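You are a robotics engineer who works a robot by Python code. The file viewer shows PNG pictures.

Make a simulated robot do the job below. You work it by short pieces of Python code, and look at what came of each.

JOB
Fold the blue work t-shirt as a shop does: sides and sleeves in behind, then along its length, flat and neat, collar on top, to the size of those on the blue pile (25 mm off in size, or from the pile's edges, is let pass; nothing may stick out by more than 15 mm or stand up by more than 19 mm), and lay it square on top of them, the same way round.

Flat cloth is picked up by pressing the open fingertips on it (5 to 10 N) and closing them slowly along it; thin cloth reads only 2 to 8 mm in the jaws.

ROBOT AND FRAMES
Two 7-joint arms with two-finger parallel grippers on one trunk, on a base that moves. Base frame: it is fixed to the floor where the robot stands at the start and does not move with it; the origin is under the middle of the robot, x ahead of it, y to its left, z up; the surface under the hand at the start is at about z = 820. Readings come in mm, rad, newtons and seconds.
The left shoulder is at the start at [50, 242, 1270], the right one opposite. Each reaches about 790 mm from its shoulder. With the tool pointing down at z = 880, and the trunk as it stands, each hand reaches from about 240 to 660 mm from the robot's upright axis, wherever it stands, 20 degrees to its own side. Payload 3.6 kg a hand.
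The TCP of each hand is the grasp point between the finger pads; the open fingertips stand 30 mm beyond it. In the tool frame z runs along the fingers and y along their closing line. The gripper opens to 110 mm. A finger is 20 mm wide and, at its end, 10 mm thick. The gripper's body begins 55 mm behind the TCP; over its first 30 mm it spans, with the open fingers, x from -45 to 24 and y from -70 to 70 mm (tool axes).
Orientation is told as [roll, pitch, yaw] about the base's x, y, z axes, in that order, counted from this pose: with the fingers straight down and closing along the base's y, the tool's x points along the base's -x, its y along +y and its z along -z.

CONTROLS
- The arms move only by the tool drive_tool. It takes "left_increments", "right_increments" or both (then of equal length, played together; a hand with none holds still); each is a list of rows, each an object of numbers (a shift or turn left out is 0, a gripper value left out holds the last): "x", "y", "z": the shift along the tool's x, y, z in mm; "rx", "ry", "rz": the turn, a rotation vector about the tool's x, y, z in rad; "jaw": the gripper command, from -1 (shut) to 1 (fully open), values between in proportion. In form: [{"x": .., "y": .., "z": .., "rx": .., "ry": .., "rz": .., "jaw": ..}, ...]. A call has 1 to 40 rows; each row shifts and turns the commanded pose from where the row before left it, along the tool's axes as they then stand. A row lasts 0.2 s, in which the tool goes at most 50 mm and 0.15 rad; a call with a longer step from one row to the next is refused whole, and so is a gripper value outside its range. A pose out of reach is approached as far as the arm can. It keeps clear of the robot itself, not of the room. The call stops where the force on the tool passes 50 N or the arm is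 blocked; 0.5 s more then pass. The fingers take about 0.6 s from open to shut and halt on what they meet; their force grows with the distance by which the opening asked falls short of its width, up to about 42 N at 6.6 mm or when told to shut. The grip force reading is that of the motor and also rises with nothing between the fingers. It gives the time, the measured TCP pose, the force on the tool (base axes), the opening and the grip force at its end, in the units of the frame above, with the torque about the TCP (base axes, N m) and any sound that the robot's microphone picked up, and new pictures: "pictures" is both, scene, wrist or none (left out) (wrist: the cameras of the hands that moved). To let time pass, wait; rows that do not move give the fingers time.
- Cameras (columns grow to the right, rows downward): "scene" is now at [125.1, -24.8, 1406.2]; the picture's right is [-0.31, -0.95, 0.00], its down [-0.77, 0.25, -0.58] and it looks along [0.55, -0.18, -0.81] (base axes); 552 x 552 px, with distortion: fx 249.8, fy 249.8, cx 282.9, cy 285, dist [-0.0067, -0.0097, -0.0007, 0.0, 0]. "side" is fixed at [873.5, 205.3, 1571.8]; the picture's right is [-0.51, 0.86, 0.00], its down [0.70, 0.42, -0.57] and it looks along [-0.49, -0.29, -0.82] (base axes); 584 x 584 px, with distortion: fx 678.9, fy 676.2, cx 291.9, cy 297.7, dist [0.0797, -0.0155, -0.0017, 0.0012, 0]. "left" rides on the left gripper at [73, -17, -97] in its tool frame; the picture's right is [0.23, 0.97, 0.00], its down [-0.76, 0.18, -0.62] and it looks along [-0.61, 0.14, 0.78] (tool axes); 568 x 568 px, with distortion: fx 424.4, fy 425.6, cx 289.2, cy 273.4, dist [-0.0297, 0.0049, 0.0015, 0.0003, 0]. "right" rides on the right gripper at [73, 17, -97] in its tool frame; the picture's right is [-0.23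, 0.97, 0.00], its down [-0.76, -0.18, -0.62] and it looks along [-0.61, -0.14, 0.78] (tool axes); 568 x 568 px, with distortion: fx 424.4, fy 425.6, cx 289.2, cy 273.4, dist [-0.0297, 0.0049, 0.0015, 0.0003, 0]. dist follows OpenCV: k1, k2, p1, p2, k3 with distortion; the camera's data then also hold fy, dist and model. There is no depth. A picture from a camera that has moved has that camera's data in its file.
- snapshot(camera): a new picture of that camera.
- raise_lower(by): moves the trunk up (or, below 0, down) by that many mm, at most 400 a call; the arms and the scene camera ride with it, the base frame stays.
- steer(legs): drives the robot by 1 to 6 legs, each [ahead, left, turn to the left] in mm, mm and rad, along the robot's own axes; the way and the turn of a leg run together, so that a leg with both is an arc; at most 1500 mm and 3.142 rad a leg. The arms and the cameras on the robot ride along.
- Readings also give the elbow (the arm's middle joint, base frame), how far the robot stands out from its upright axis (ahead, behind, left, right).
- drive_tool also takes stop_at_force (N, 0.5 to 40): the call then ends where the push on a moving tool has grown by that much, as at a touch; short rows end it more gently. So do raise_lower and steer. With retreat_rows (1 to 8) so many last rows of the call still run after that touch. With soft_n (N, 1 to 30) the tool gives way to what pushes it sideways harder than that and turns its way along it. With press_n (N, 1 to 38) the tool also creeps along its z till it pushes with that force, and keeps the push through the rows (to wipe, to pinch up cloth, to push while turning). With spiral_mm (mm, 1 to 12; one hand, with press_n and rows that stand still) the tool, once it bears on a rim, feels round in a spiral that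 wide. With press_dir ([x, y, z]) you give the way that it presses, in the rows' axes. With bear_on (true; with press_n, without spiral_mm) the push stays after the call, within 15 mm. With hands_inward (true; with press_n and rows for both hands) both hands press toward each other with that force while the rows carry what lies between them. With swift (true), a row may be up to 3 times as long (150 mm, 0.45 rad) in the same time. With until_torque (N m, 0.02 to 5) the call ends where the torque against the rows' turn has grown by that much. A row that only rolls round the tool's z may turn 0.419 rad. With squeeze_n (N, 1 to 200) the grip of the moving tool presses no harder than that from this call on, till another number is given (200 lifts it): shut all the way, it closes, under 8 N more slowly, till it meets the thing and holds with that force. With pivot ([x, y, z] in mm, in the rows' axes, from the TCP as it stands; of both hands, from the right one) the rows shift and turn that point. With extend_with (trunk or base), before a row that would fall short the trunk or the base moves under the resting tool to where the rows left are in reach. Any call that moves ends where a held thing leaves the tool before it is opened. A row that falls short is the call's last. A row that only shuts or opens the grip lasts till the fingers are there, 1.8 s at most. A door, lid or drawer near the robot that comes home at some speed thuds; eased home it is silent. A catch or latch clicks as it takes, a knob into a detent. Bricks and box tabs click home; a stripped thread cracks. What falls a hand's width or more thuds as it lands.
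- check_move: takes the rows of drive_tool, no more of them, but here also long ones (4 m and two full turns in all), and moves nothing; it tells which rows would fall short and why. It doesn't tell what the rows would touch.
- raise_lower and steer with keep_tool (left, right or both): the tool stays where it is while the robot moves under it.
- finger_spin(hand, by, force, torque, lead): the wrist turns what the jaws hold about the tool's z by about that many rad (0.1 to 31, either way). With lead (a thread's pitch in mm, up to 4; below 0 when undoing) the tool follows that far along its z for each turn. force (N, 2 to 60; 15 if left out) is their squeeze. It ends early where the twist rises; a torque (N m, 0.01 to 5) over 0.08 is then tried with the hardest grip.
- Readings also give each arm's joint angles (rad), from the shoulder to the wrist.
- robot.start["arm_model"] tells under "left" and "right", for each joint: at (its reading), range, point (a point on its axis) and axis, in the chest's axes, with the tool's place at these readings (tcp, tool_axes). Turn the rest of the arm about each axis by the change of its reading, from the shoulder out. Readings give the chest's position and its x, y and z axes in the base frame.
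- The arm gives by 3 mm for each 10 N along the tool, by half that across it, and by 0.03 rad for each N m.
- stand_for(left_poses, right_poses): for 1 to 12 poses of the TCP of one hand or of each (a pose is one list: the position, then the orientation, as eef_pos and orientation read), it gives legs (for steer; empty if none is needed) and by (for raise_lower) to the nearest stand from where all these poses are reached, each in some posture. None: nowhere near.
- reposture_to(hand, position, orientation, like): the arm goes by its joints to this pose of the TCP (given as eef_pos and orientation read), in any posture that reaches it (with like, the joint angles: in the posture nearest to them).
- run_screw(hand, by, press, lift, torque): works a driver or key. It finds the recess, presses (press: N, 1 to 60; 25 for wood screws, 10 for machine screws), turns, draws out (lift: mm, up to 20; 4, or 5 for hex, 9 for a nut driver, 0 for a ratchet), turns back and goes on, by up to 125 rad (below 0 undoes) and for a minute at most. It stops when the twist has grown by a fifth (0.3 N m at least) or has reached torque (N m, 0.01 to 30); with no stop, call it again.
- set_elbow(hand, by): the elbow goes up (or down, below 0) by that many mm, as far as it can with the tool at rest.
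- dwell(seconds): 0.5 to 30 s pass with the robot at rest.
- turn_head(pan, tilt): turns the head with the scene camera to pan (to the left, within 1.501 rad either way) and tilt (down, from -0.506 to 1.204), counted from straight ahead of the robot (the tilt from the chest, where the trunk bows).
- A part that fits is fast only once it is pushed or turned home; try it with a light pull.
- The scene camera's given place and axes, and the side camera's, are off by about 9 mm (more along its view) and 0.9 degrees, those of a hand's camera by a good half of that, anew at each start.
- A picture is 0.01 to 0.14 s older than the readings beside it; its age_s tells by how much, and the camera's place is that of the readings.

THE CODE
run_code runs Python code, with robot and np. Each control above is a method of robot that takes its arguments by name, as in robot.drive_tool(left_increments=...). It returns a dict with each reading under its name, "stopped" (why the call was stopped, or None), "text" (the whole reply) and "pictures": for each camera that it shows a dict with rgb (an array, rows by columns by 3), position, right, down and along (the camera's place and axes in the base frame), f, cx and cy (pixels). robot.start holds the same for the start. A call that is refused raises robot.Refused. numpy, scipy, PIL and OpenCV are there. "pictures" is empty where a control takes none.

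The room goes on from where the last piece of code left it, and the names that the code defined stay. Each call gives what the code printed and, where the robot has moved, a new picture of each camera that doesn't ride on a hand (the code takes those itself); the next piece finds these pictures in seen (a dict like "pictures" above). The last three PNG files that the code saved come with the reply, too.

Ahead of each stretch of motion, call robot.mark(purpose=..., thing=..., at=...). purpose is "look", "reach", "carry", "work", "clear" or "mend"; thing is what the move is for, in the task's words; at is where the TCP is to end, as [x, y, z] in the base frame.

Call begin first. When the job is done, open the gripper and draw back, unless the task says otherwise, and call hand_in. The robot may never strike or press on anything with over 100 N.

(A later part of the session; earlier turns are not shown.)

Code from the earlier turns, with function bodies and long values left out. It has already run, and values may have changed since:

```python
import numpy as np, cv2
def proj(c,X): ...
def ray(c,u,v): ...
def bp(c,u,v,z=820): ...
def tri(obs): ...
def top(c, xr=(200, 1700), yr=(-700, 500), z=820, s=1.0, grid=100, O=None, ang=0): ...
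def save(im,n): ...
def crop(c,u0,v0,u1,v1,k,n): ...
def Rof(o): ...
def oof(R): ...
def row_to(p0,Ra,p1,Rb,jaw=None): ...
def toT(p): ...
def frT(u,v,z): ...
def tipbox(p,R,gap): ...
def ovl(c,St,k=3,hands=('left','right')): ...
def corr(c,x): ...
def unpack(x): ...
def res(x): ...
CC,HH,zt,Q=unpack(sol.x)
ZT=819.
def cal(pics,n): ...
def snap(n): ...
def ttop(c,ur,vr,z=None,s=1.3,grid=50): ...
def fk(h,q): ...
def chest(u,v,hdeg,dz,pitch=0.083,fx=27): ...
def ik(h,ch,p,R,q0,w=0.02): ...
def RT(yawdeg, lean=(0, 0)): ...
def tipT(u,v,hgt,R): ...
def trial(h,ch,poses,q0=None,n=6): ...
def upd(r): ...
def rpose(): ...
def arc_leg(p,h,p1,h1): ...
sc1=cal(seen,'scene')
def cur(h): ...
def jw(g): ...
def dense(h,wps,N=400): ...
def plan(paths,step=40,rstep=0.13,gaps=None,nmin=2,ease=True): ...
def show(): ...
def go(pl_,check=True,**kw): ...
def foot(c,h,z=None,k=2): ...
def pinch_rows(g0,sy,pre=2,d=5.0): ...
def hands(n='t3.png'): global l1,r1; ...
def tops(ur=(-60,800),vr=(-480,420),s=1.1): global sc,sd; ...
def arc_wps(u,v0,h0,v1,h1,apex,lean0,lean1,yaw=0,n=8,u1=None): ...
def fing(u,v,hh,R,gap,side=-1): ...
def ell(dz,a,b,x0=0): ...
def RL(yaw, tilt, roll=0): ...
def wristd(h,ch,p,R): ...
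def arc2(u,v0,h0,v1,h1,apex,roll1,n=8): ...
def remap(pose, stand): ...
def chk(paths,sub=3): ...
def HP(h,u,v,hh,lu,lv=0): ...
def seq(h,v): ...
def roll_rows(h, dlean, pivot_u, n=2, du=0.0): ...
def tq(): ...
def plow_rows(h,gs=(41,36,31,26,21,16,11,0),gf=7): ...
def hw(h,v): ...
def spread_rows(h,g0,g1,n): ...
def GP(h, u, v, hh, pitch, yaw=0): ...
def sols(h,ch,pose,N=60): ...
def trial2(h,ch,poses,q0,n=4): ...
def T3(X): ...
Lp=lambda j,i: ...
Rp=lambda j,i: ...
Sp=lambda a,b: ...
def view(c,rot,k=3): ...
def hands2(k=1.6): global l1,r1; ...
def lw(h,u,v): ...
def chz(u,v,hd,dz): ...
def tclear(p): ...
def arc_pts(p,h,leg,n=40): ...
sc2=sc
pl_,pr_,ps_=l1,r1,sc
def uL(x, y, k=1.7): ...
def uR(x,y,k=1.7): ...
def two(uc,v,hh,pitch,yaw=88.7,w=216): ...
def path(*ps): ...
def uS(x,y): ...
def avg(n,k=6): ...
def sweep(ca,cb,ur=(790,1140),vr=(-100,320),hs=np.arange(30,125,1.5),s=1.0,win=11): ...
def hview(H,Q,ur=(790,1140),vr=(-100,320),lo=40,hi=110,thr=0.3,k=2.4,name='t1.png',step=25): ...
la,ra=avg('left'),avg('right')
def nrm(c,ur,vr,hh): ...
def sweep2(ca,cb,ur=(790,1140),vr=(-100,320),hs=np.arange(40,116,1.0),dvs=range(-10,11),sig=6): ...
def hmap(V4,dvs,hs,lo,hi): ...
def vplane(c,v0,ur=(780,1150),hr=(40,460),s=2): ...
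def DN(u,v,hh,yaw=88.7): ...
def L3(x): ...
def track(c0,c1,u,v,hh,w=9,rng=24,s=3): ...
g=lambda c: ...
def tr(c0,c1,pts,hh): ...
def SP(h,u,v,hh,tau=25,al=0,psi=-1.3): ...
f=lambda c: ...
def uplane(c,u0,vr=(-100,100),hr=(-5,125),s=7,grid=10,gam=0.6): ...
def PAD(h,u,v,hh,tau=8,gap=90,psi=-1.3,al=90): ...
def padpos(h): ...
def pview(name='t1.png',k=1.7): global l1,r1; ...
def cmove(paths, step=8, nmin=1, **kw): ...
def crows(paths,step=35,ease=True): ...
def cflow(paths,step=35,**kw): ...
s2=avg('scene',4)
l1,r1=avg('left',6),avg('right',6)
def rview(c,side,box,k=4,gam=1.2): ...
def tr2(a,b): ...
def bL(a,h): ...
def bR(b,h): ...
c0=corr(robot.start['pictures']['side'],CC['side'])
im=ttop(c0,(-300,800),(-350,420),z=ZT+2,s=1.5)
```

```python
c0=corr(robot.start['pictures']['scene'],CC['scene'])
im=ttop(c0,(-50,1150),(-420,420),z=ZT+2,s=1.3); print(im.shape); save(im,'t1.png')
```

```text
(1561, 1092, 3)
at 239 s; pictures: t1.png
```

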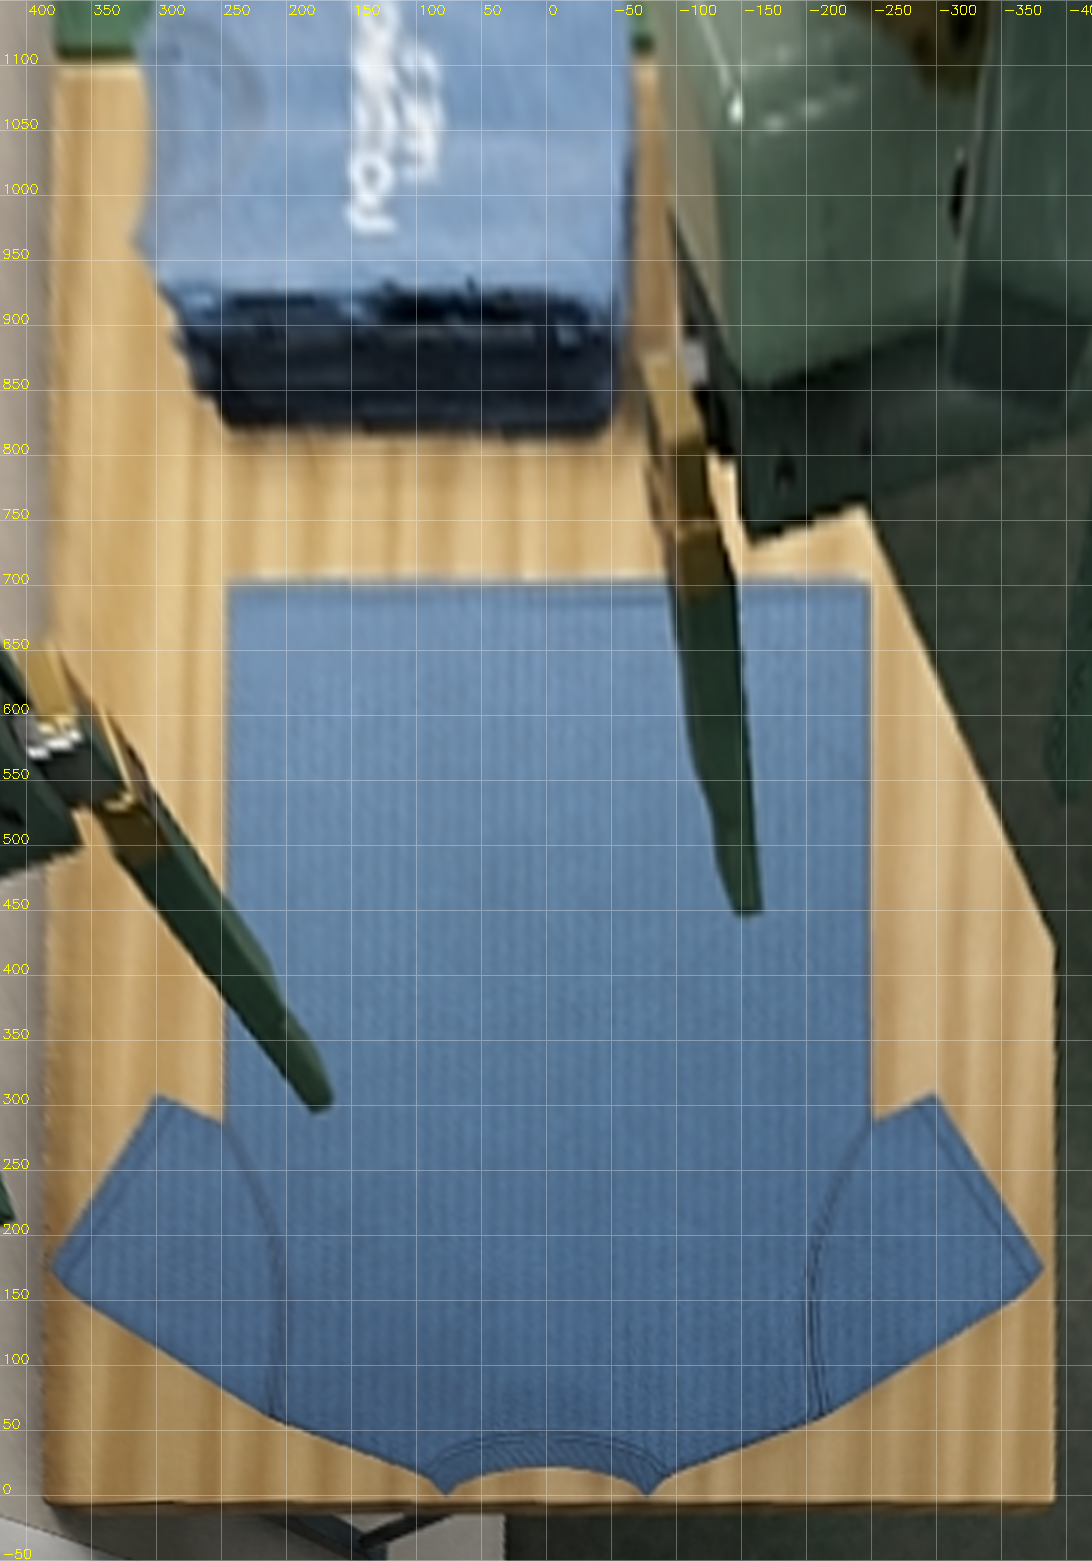

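```python
cflow(dict(left=[(877.9,228,86),(877,199,87),(877,197,67.3)],right=[(1056.9,229,83),(1056,195,84),(1056,193,62.6)]),step=14)
s3=avg('scene',4)
save(np.hstack([ttop(c,(760,1170),(-130,350),z=ZT+72,s=1.9) for c in (s2,s3)]),'t1.png'); pview('t3.png')
```

```text
left tip [884.7 196. ] h 123.6 F [-1.6, 0.3, 6.1] gap 89.8 grip 0.1 q [ 0.79  0.34 -0.51  0.98  2.51 -1.68  0.47] elb [630. -83.] 1014.0
right tip [1048.5  192.1] h 118.3 F [-0.6, 0.0, 2.2] gap 89.3 grip 0.0 q [ 0.72  0.41 -0.51  1.09  2.5  -1.56  0.45] elb [1315.  -96.] 1004.8
stopped None t 241.1
["left joints allow a turn about the tool's z of: [3.84, -2.793]", "right joints allow a turn about the tool's z of: [2.793, -4.014]"]
pad [array([877.2, 196.7,  69.2]), array([1056. ,  191.9,   64.1])]
at 242 s; pictures: scene, side, t1.png, t3.png
```

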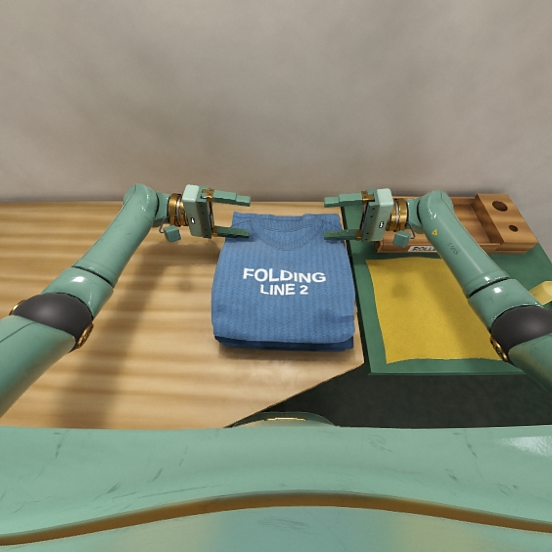

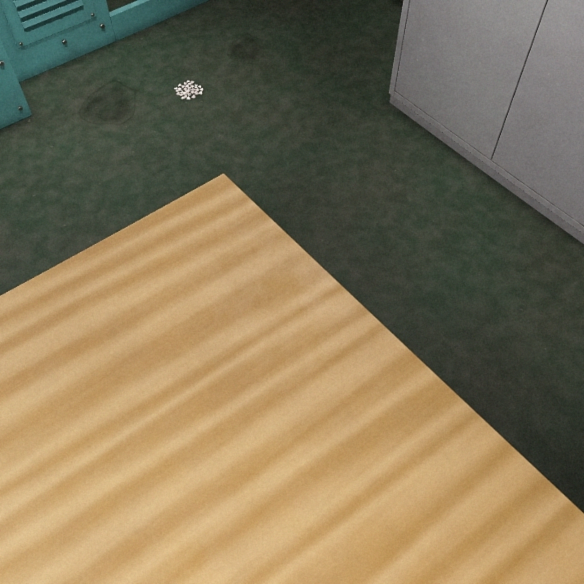

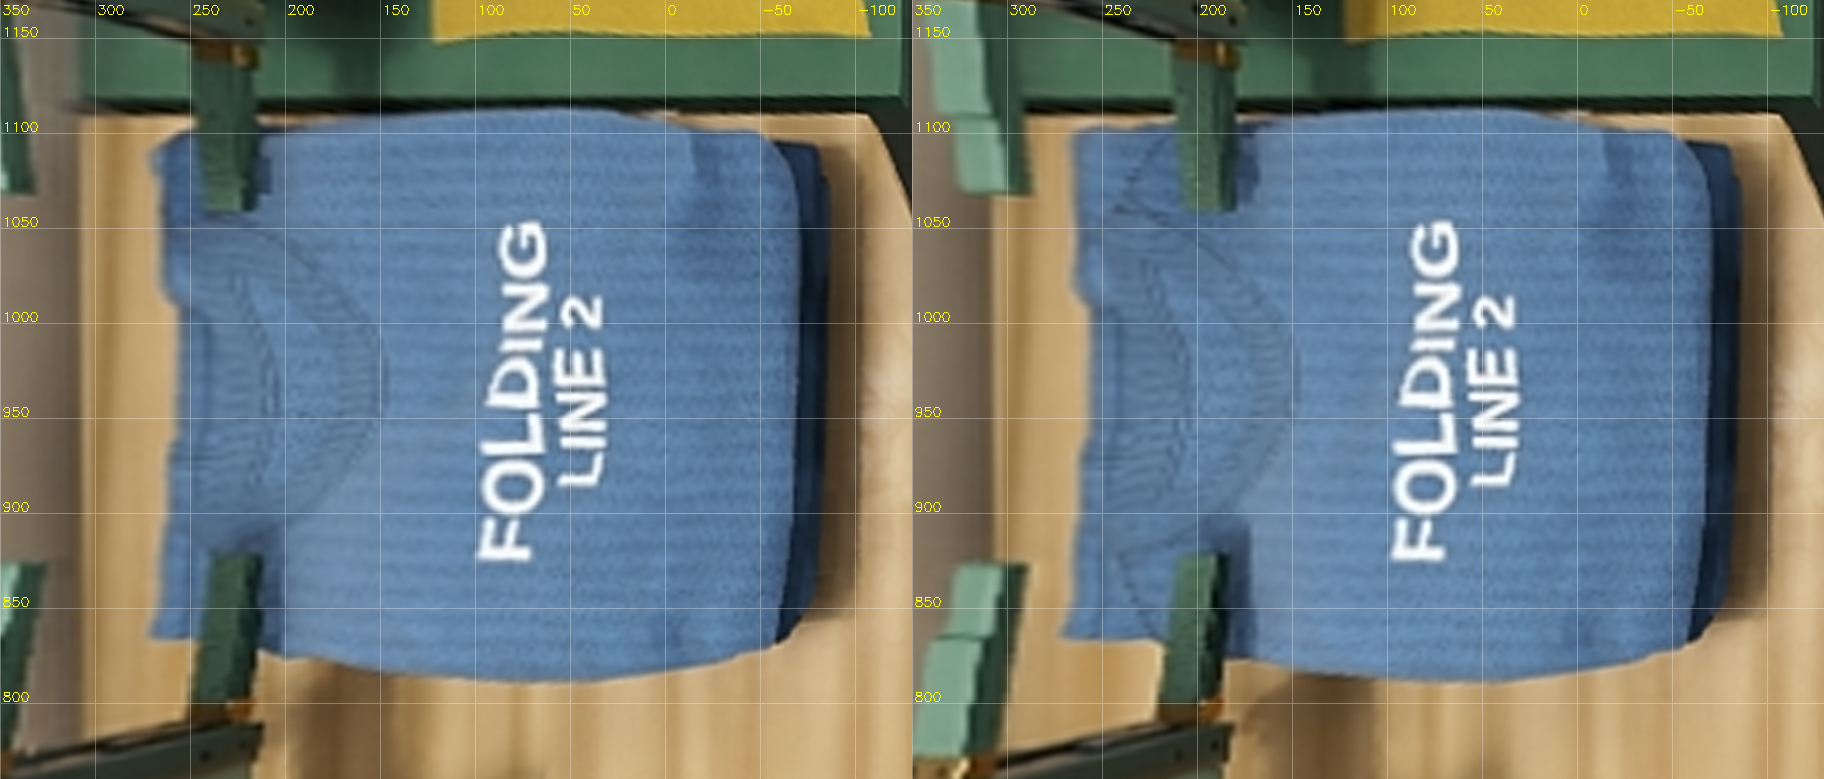

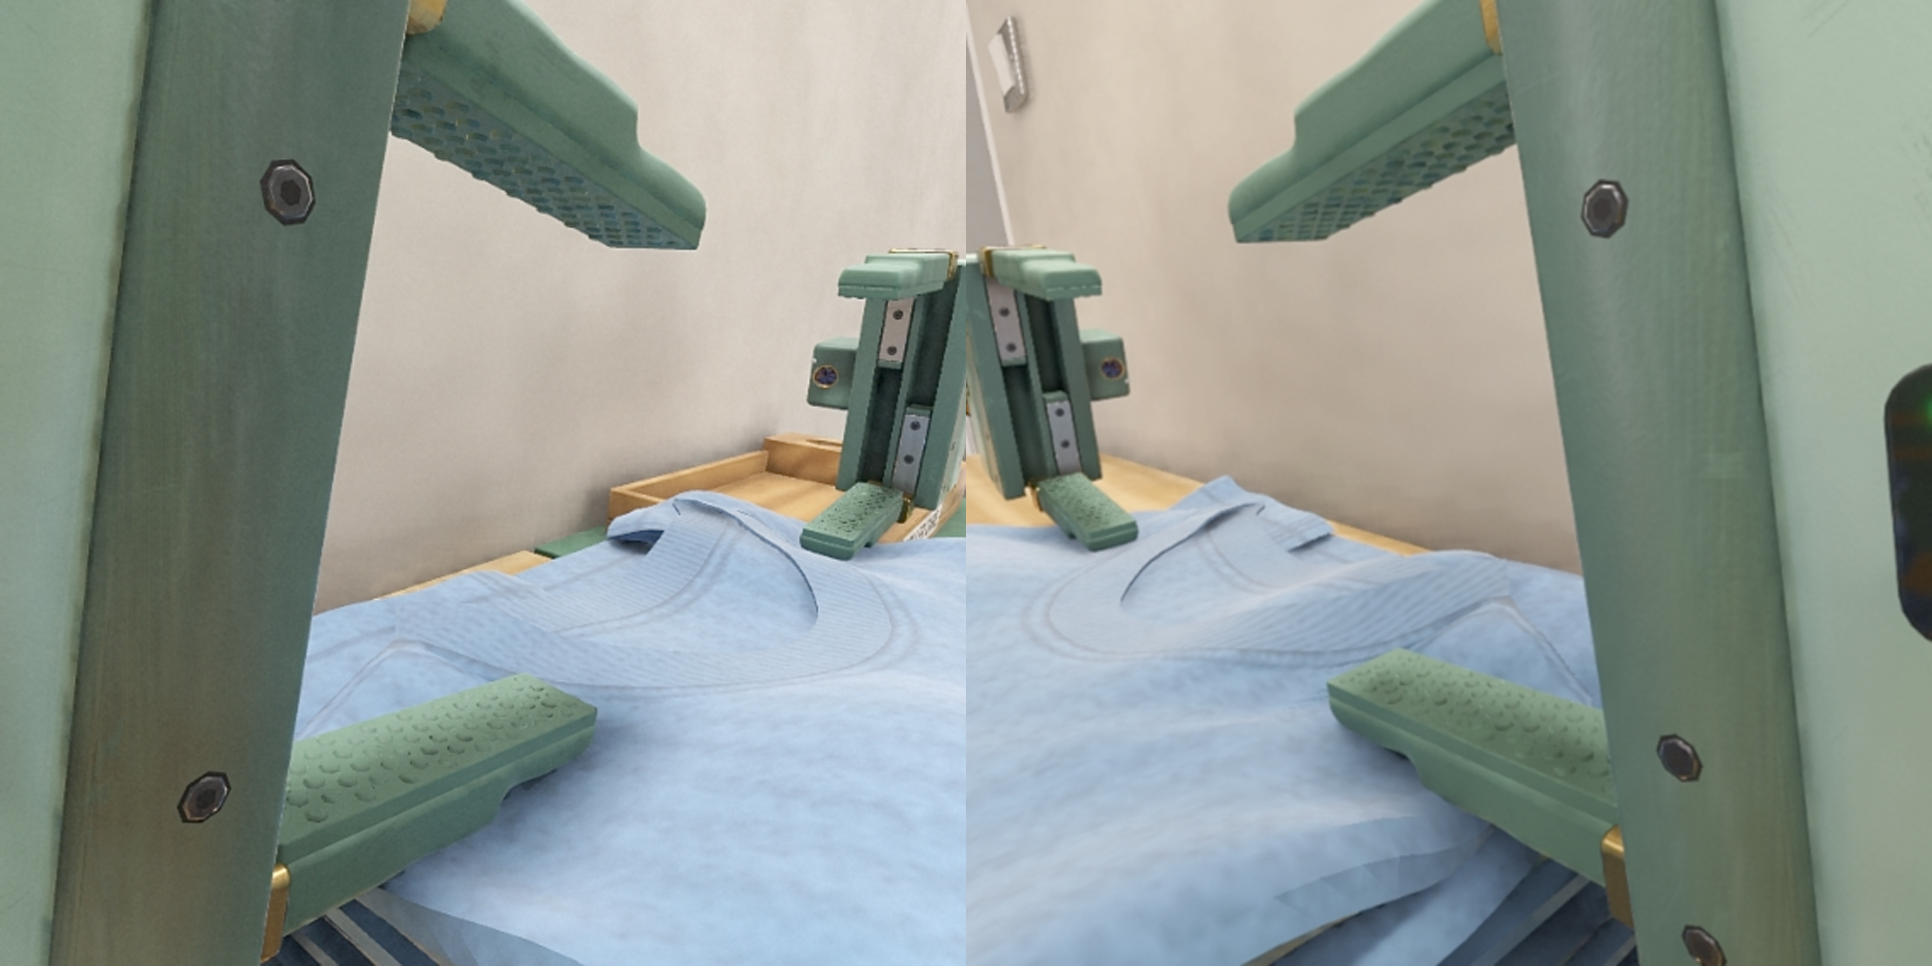

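```python
cmove(dict(left=[(877,197,67.0),(877.4,215,66.6)],right=[(1056,193,61.2),(1056.4,212,60.4)]),step=[3,4])
s4=avg('scene',4)
save(np.hstack([ttop(c,(760,1170),(-130,350),z=ZT+72,s=1.9) for c in (s3,s4)]),'t1.png'); pview('t3.png')
```

```text
left tip [885.2 212. ] h 122.7 F [-3.8, -4.2, 6.8] gap 89.8 grip 0.0 q [ 0.87  0.3  -0.51  0.83  2.53 -1.74  0.44] elb [643. -65.] 1028.2
right tip [1048.2  209.4] h 116.7 F [-1.9, -4.6, 4.5] gap 89.0 grip 0.2 q [ 0.79  0.36 -0.52  0.95  2.52 -1.62  0.43] elb [1302.  -77.] 1016.1
stopped None t 243.4
["left joints allow a turn about the tool's z of: [3.665, -2.618]", "right joints allow a turn about the tool's z of: [2.793, -3.665]"]
pad [array([877.6, 212.1,  68.3]), array([1055.7,  208.8,   62.7])]
at 244 s; pictures: scene, side, t1.png, t3.png
```

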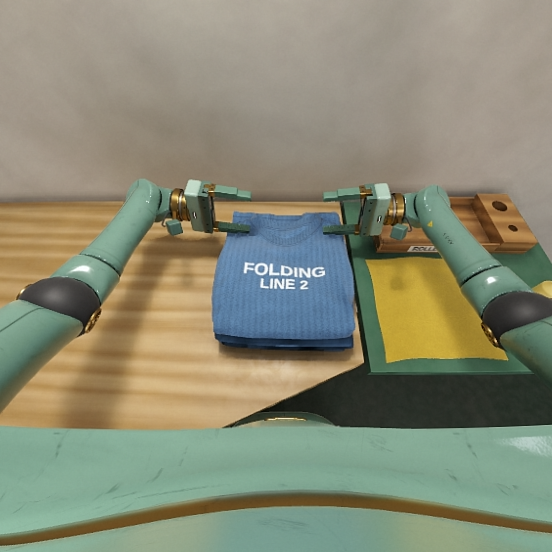

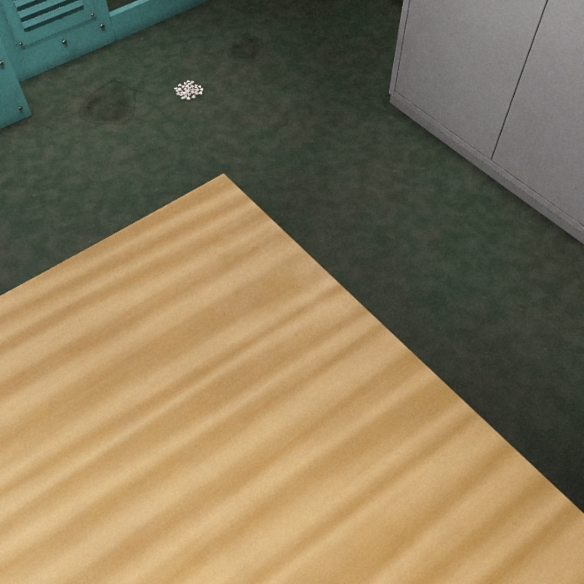

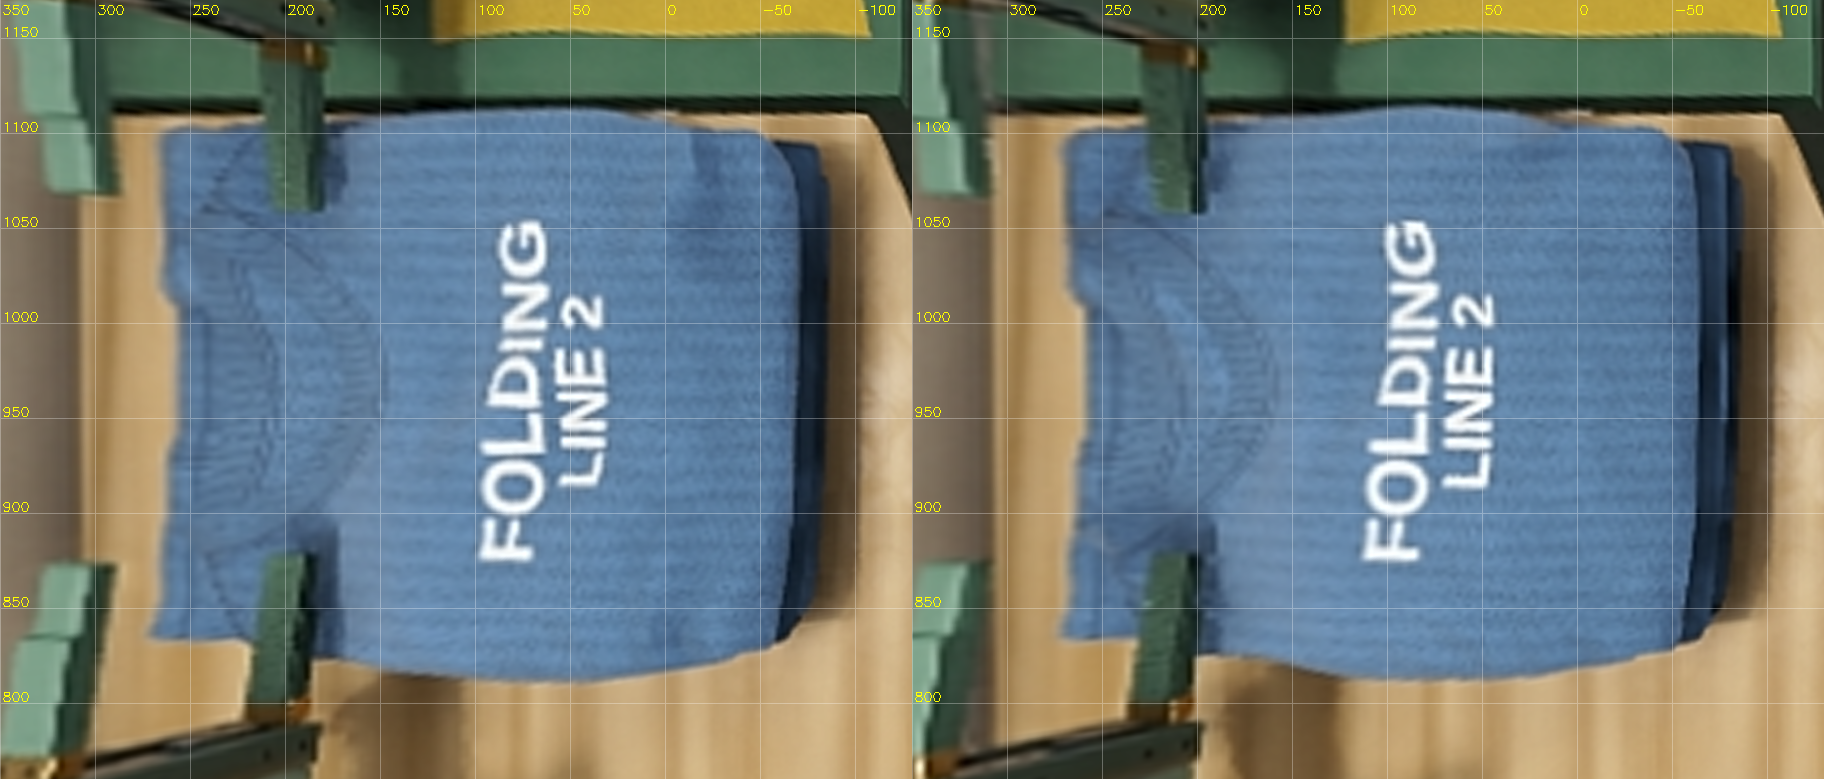

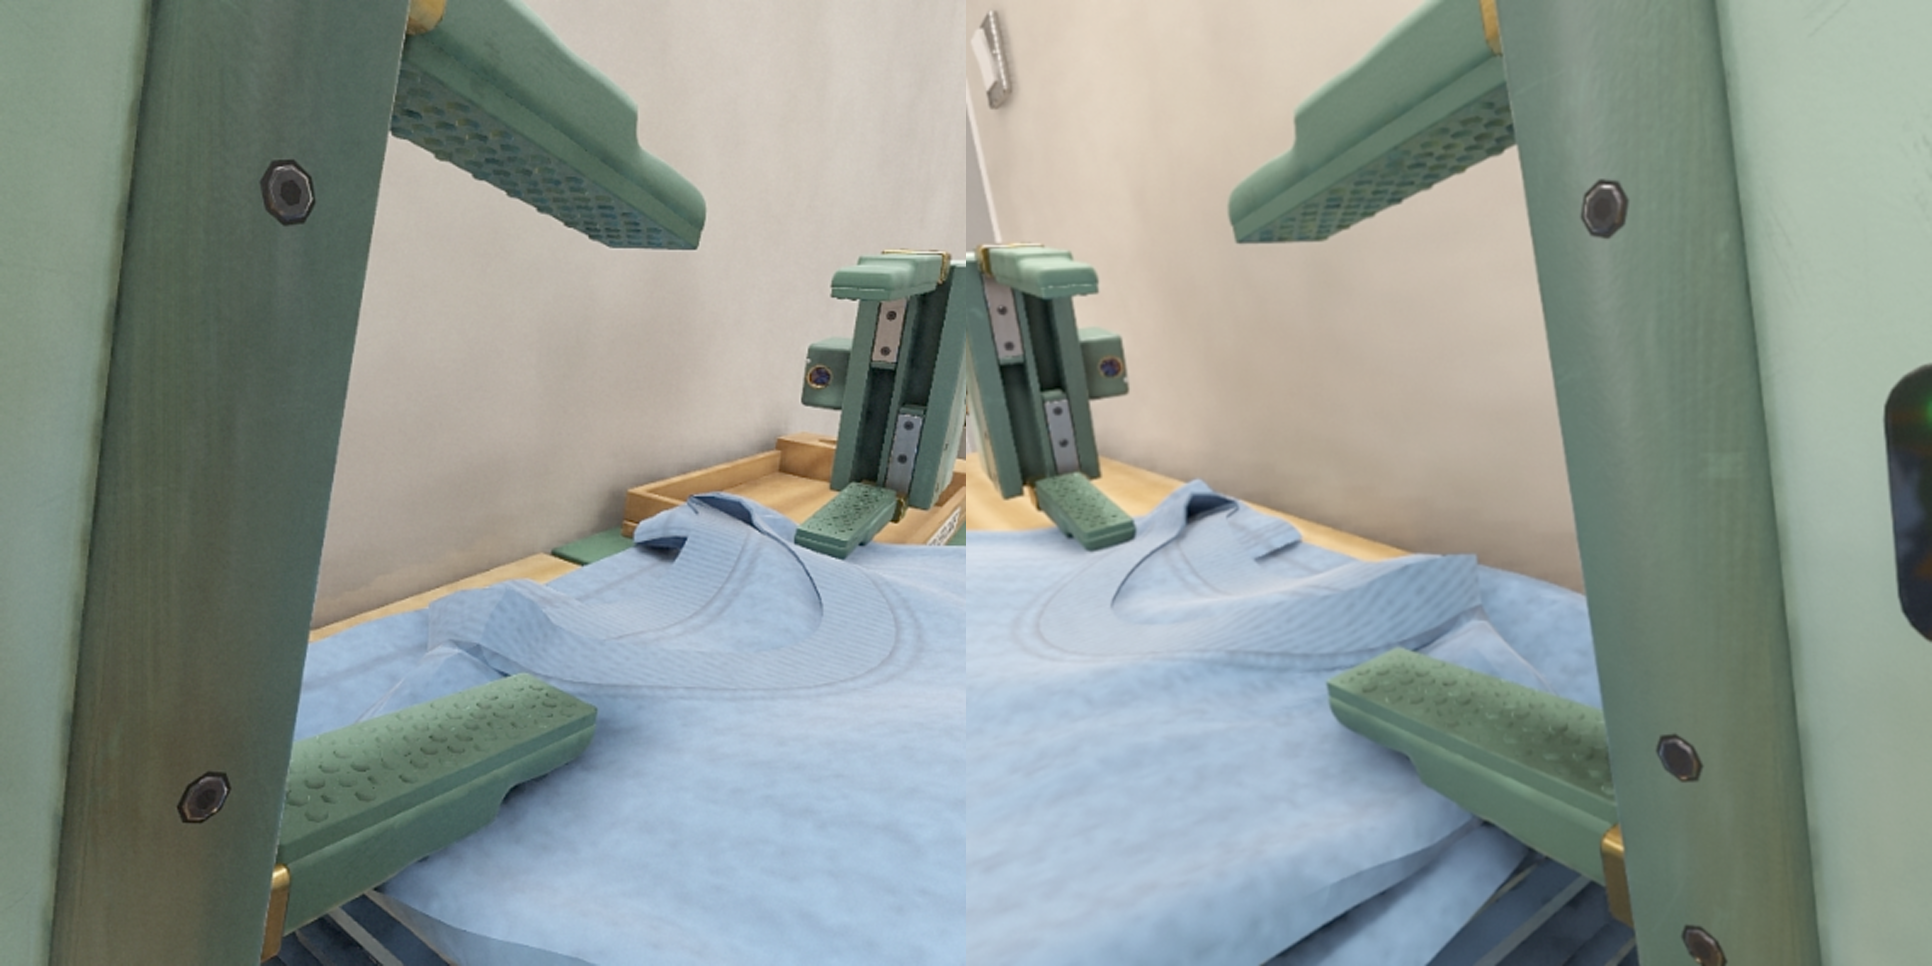

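```python
robot.mark(purpose='look',thing='layers of the blue work t-shirt from the sides',at=[float(x) for x in frT(800,30,ZT+110)])
cflow(dict(left=[(877,213,92),(815,160,98),(797,25,52)],right=[(1056,210,88),(1112,155,98),(1130,20,52)]),step=35)
l1,r1=avg('left',6),avg('right',6)
pview('t3.png')
save(np.vstack([uplane(l1,822,(-90,200),(0,125),s=6),uplane(r1,1106,(-90,200),(0,125),s=6)]),'t1.png')
```

```text
left tip [805.3  24.2] h 105.6 F [-2.0, -0.7, 0.7] gap 90.5 grip 0.1 q [ 0.16  0.72 -0.29  1.7   2.59 -1.54  0.44] elb [ 523. -252.] 992.1
right tip [1122.9   18.7] h 104.9 F [-0.8, -1.4, -1.3] gap 89.8 grip 0.1 q [ 0.08  0.77 -0.27  1.76  2.58 -1.42  0.38] elb [1417. -262.] 1000.1
stopped None t 246.3
["left joints allow a turn about the tool's z of: [4.363, -2.793]", "right joints allow a turn about the tool's z of: [2.967, -4.363]"]
pad [array([797.4,  24.8,  50.9]), array([1130.5,   18.3,   50.6])]
at 246 s; pictures: scene, side, t3.png, t1.png
```

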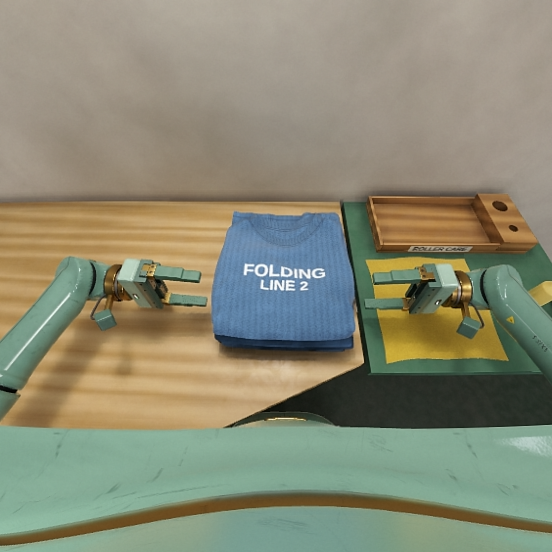

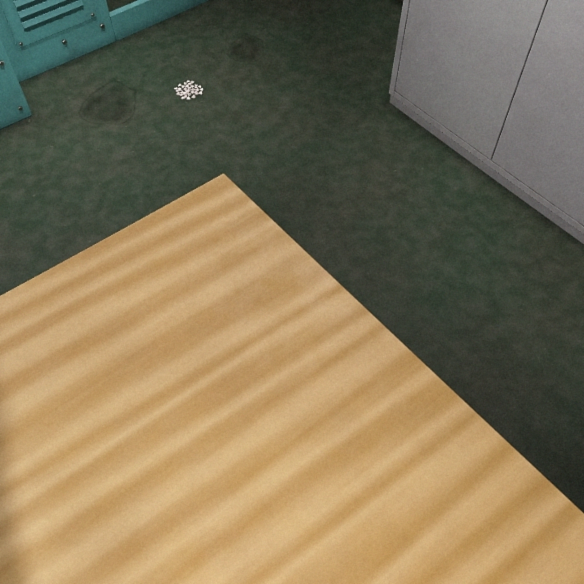

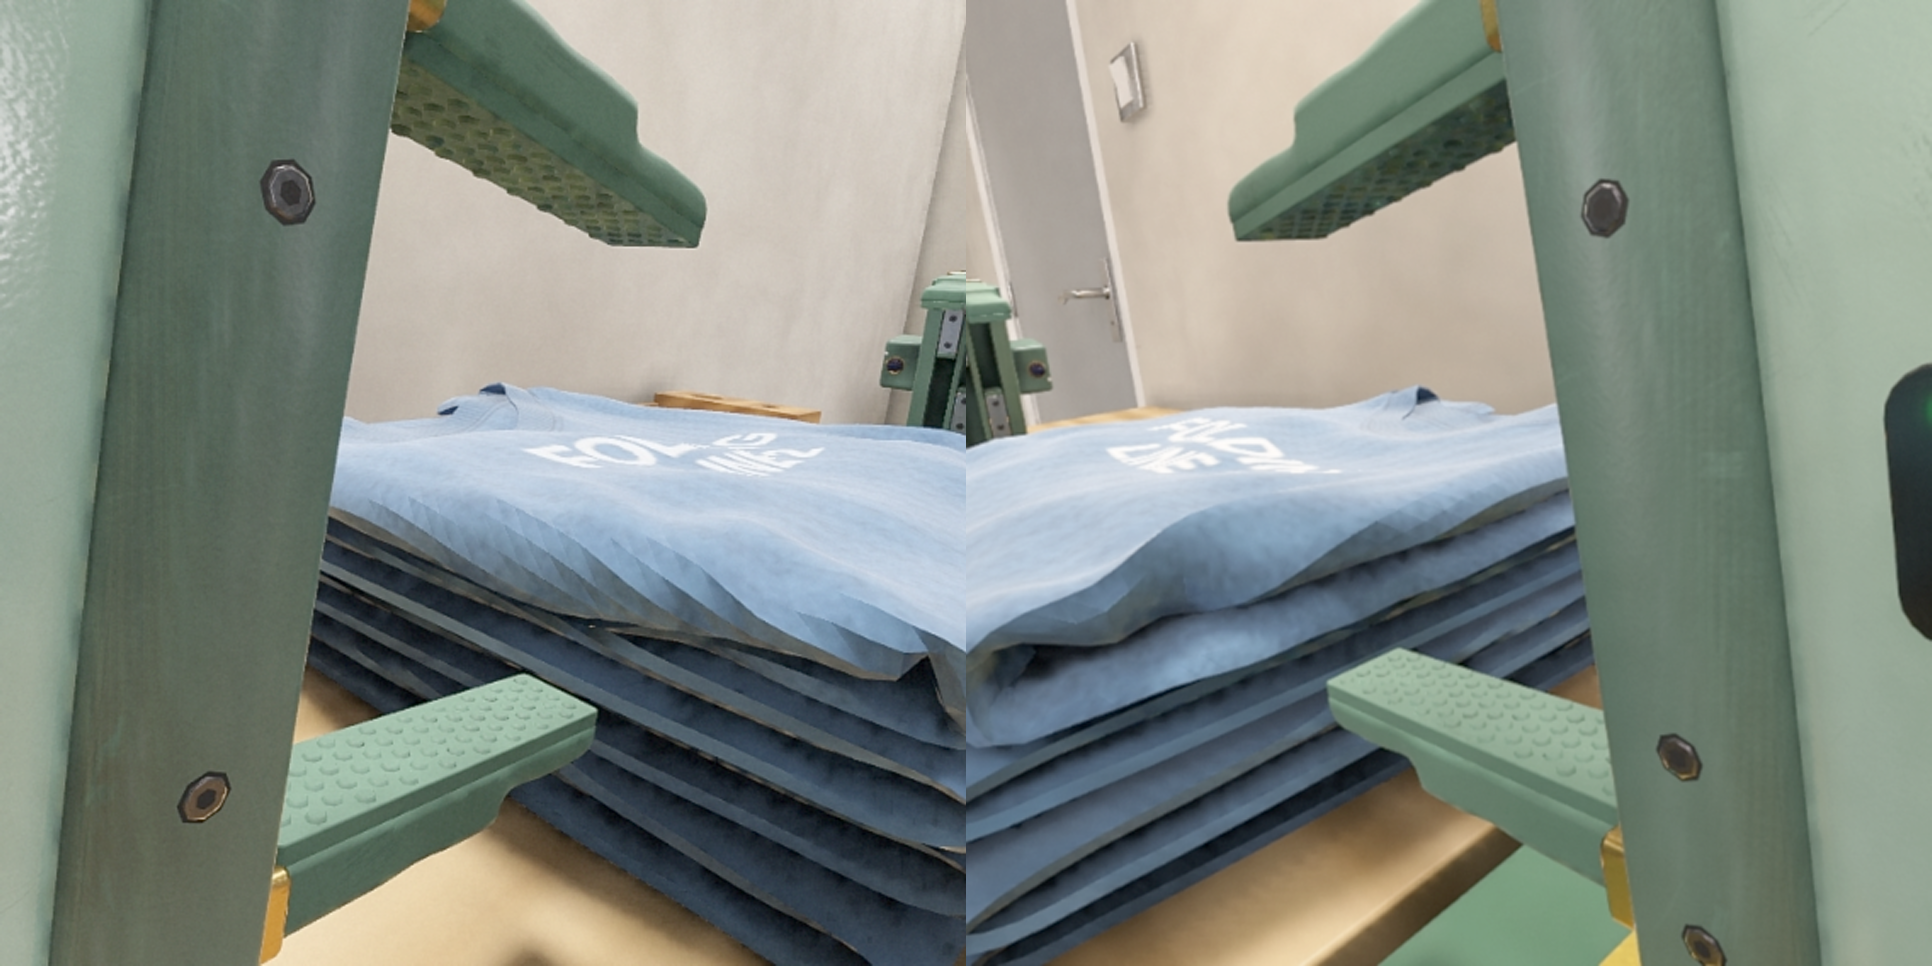

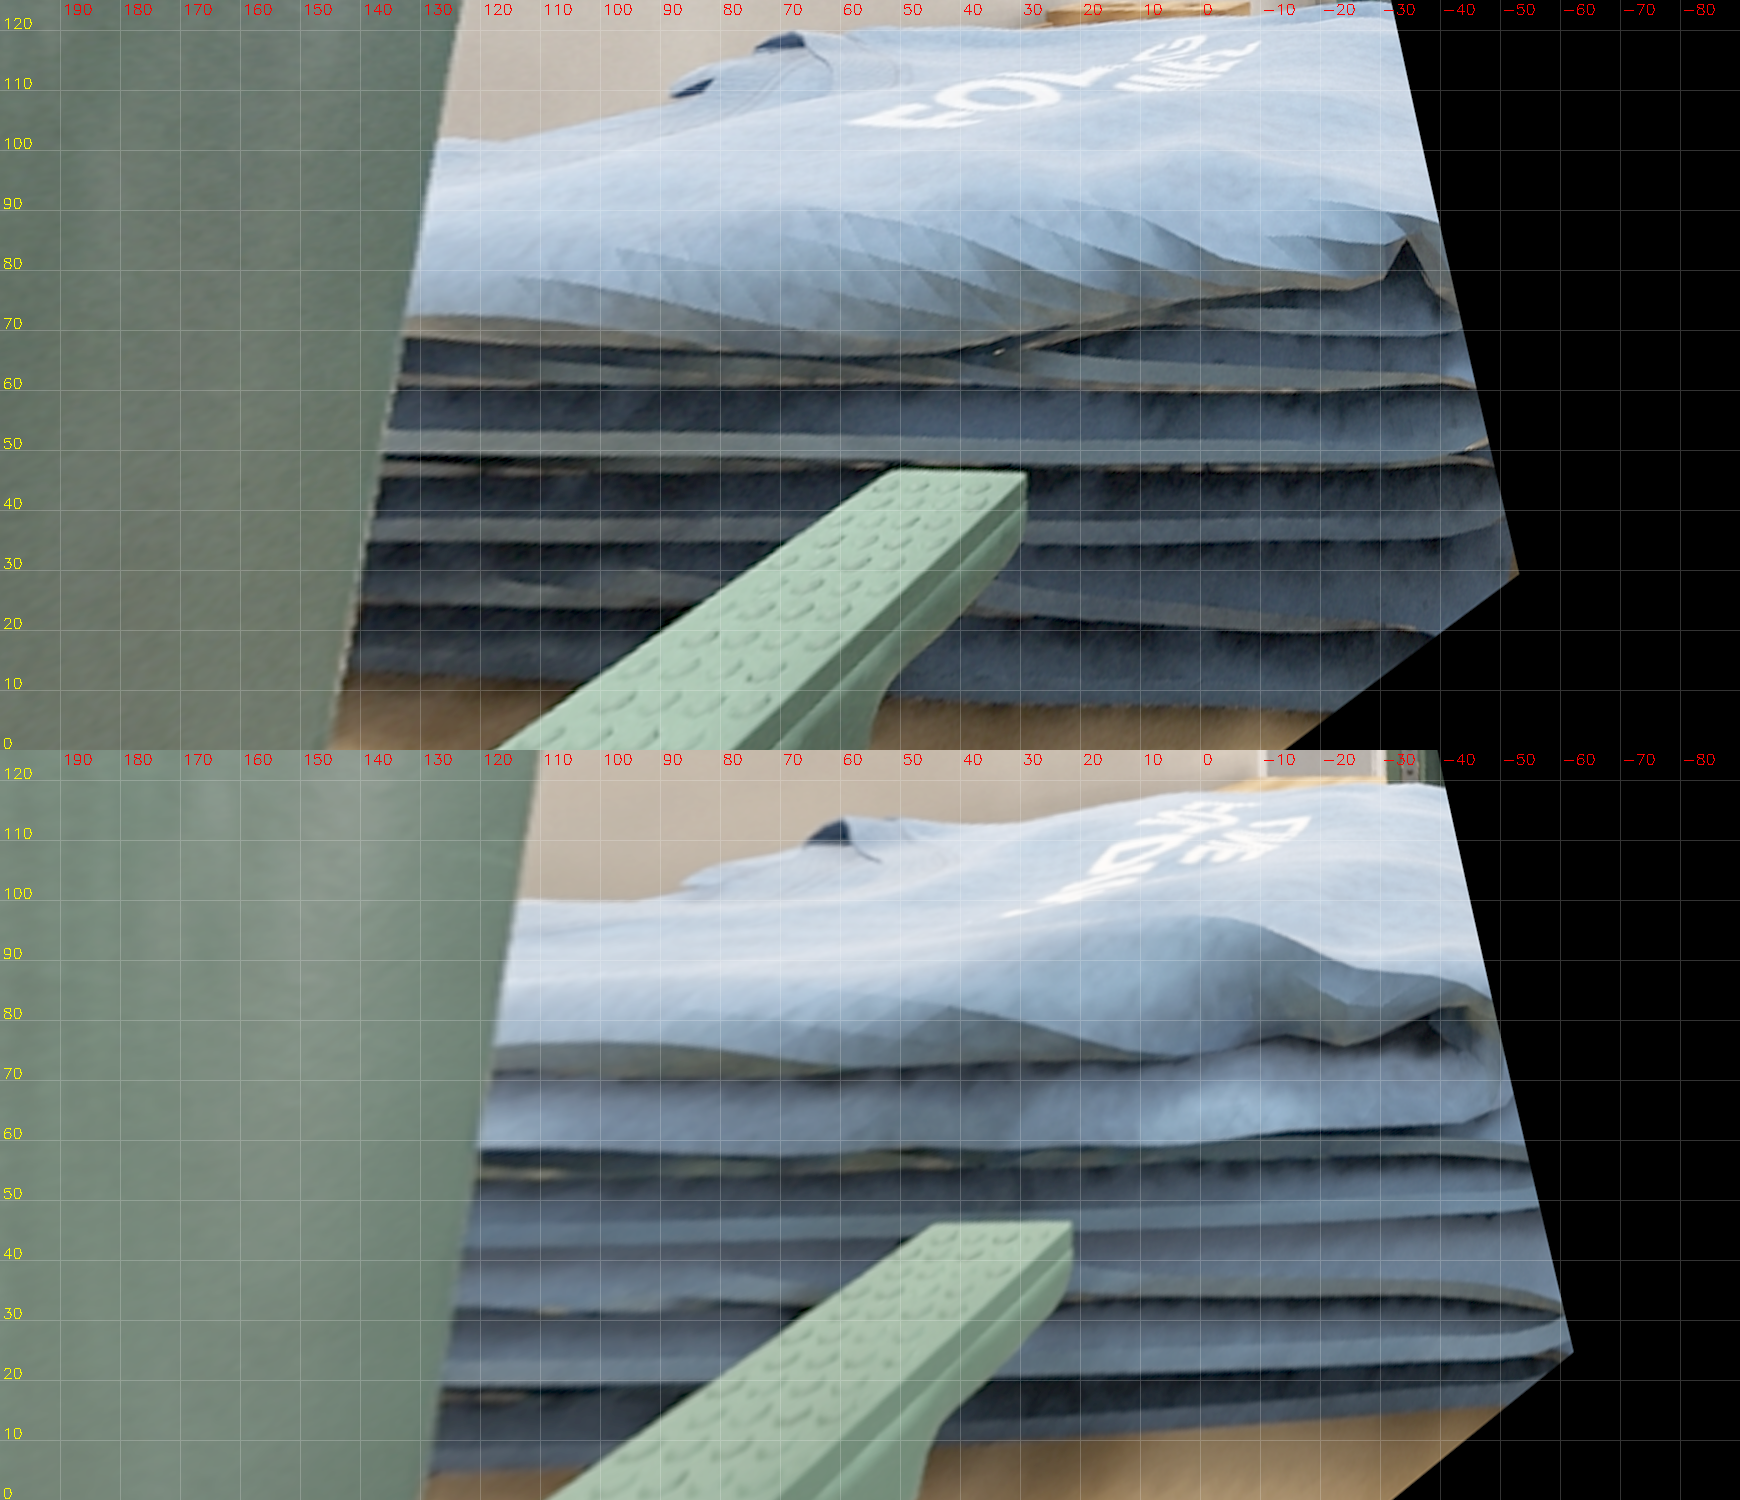

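```python
names=['c','pic_left','pic_right','sc1','sc0','pl_','sc2','pr_','ps_','ml','mr','ms','ql','qr','qs','la','ra','sa','l0','s_a','r0','l1a','r1a','sl','sr']
ims=[]
for n in names:
    c_=globals()[n]
    try:
        im=cv2.resize(np.ascontiguousarray(c_['rgb']),(300,300)); cv2.putText(im,n,(4,24),0,0.8,(255,255,0),2); ims.append(im)
    except Exception as e: print(n,e)
while len(ims)%5: ims.append(np.zeros((300,300,3),np.uint8))
save(np.vstack([np.hstack(ims[i:i+5]) for i in range(0,len(ims),5)]),'t1.png')
```

```text
at 246 s; pictures: t1.png
```

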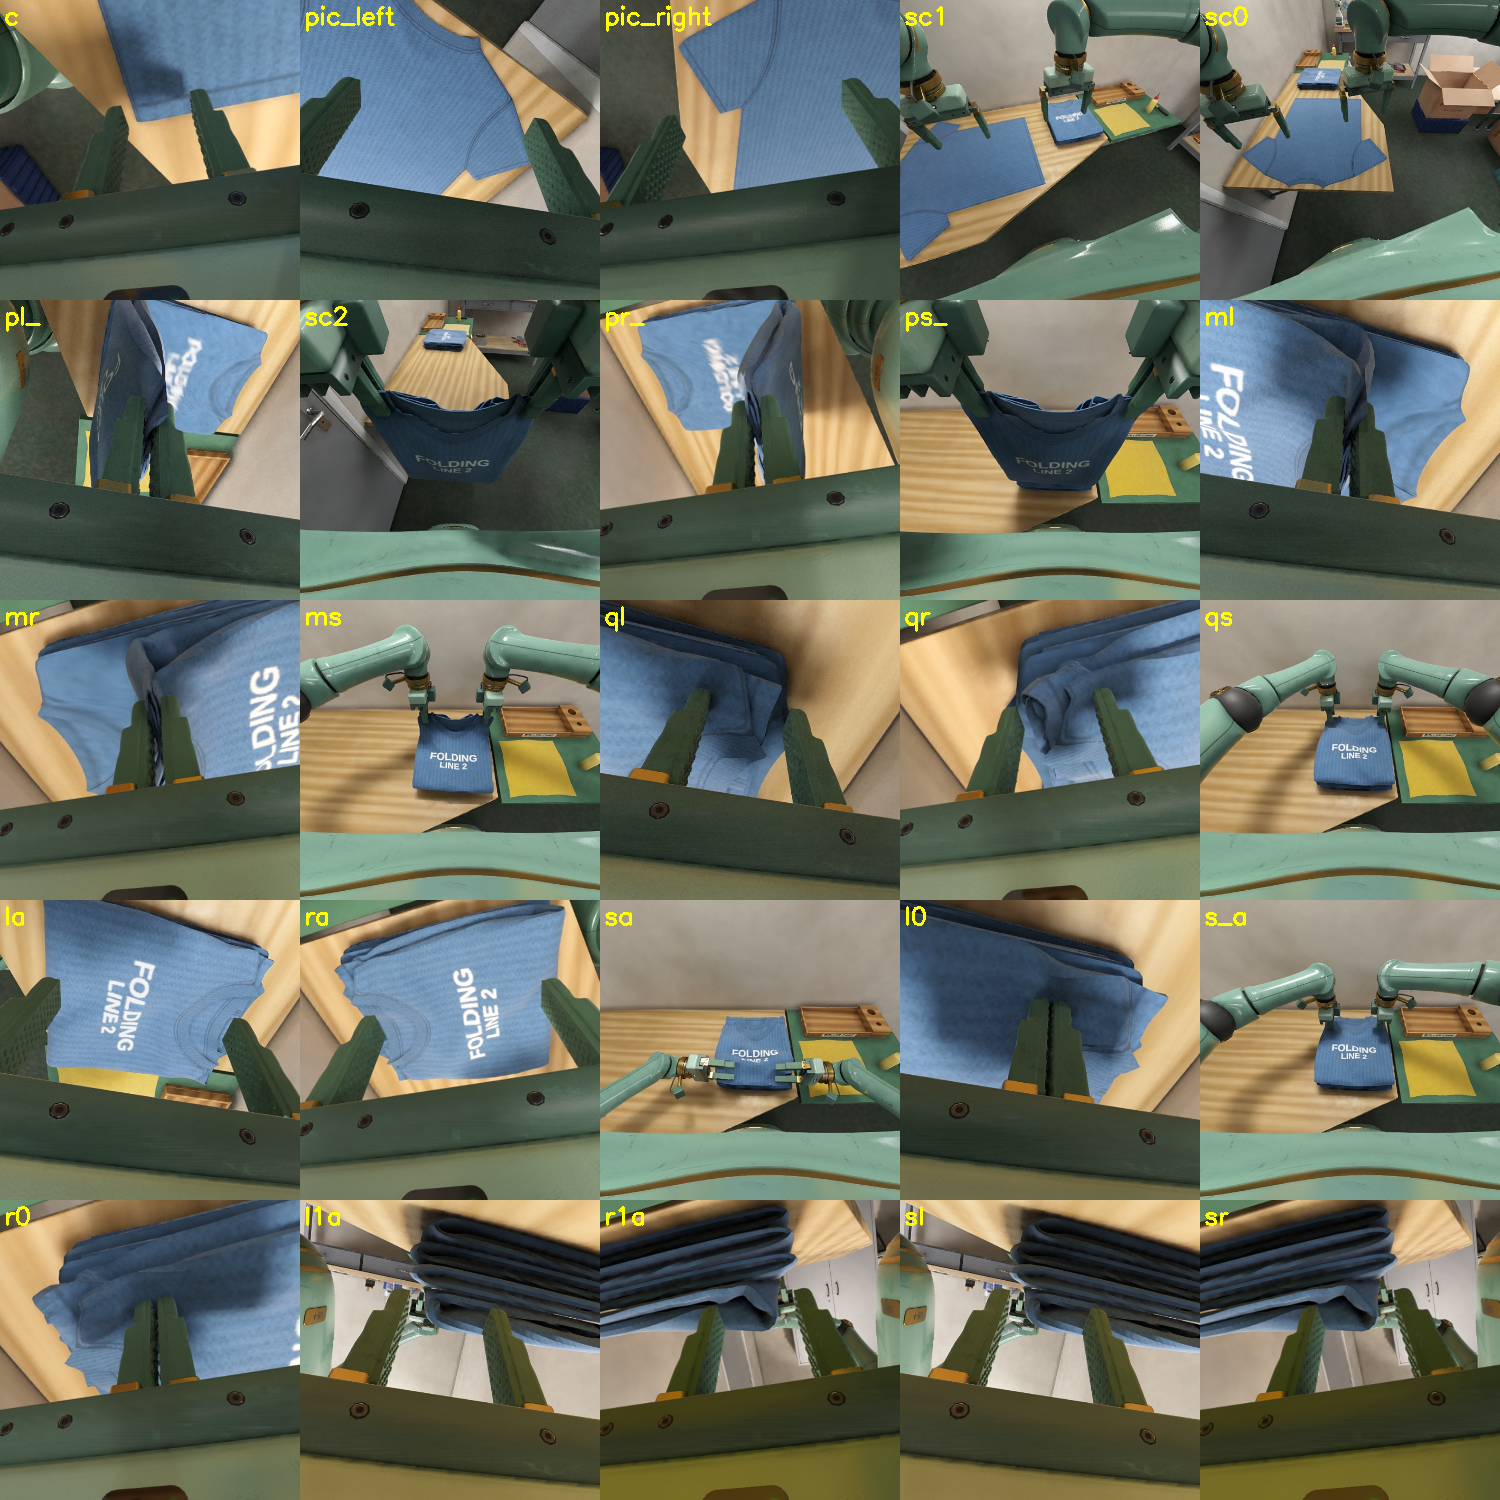

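```python
s5=avg('scene',6)
A=[ttop(pl_,(790,1140),(-110,320),z=ZT+57,s=2),ttop(pr_,(790,1140),(-110,320),z=ZT+57,s=2)]
B=[ttop(s5,(790,1140),(-110,320),z=ZT+76,s=2),ttop(la,(790,1140),(-110,320),z=ZT+76,s=2)]
save(np.vstack([np.hstack(A),np.hstack(B)]),'t1.png')
C=[ttop(sc1,(790,1140),(-110,320),z=ZT+57,s=2),ttop(sc2,(790,1140),(-110,320),z=ZT+57,s=2)]
save(np.hstack(C),'t2.png')
print(T3(s5['position']))
```

```text
[ 963.1 -209.3  533.8]
at 246 s; pictures: t1.png, t2.png
```

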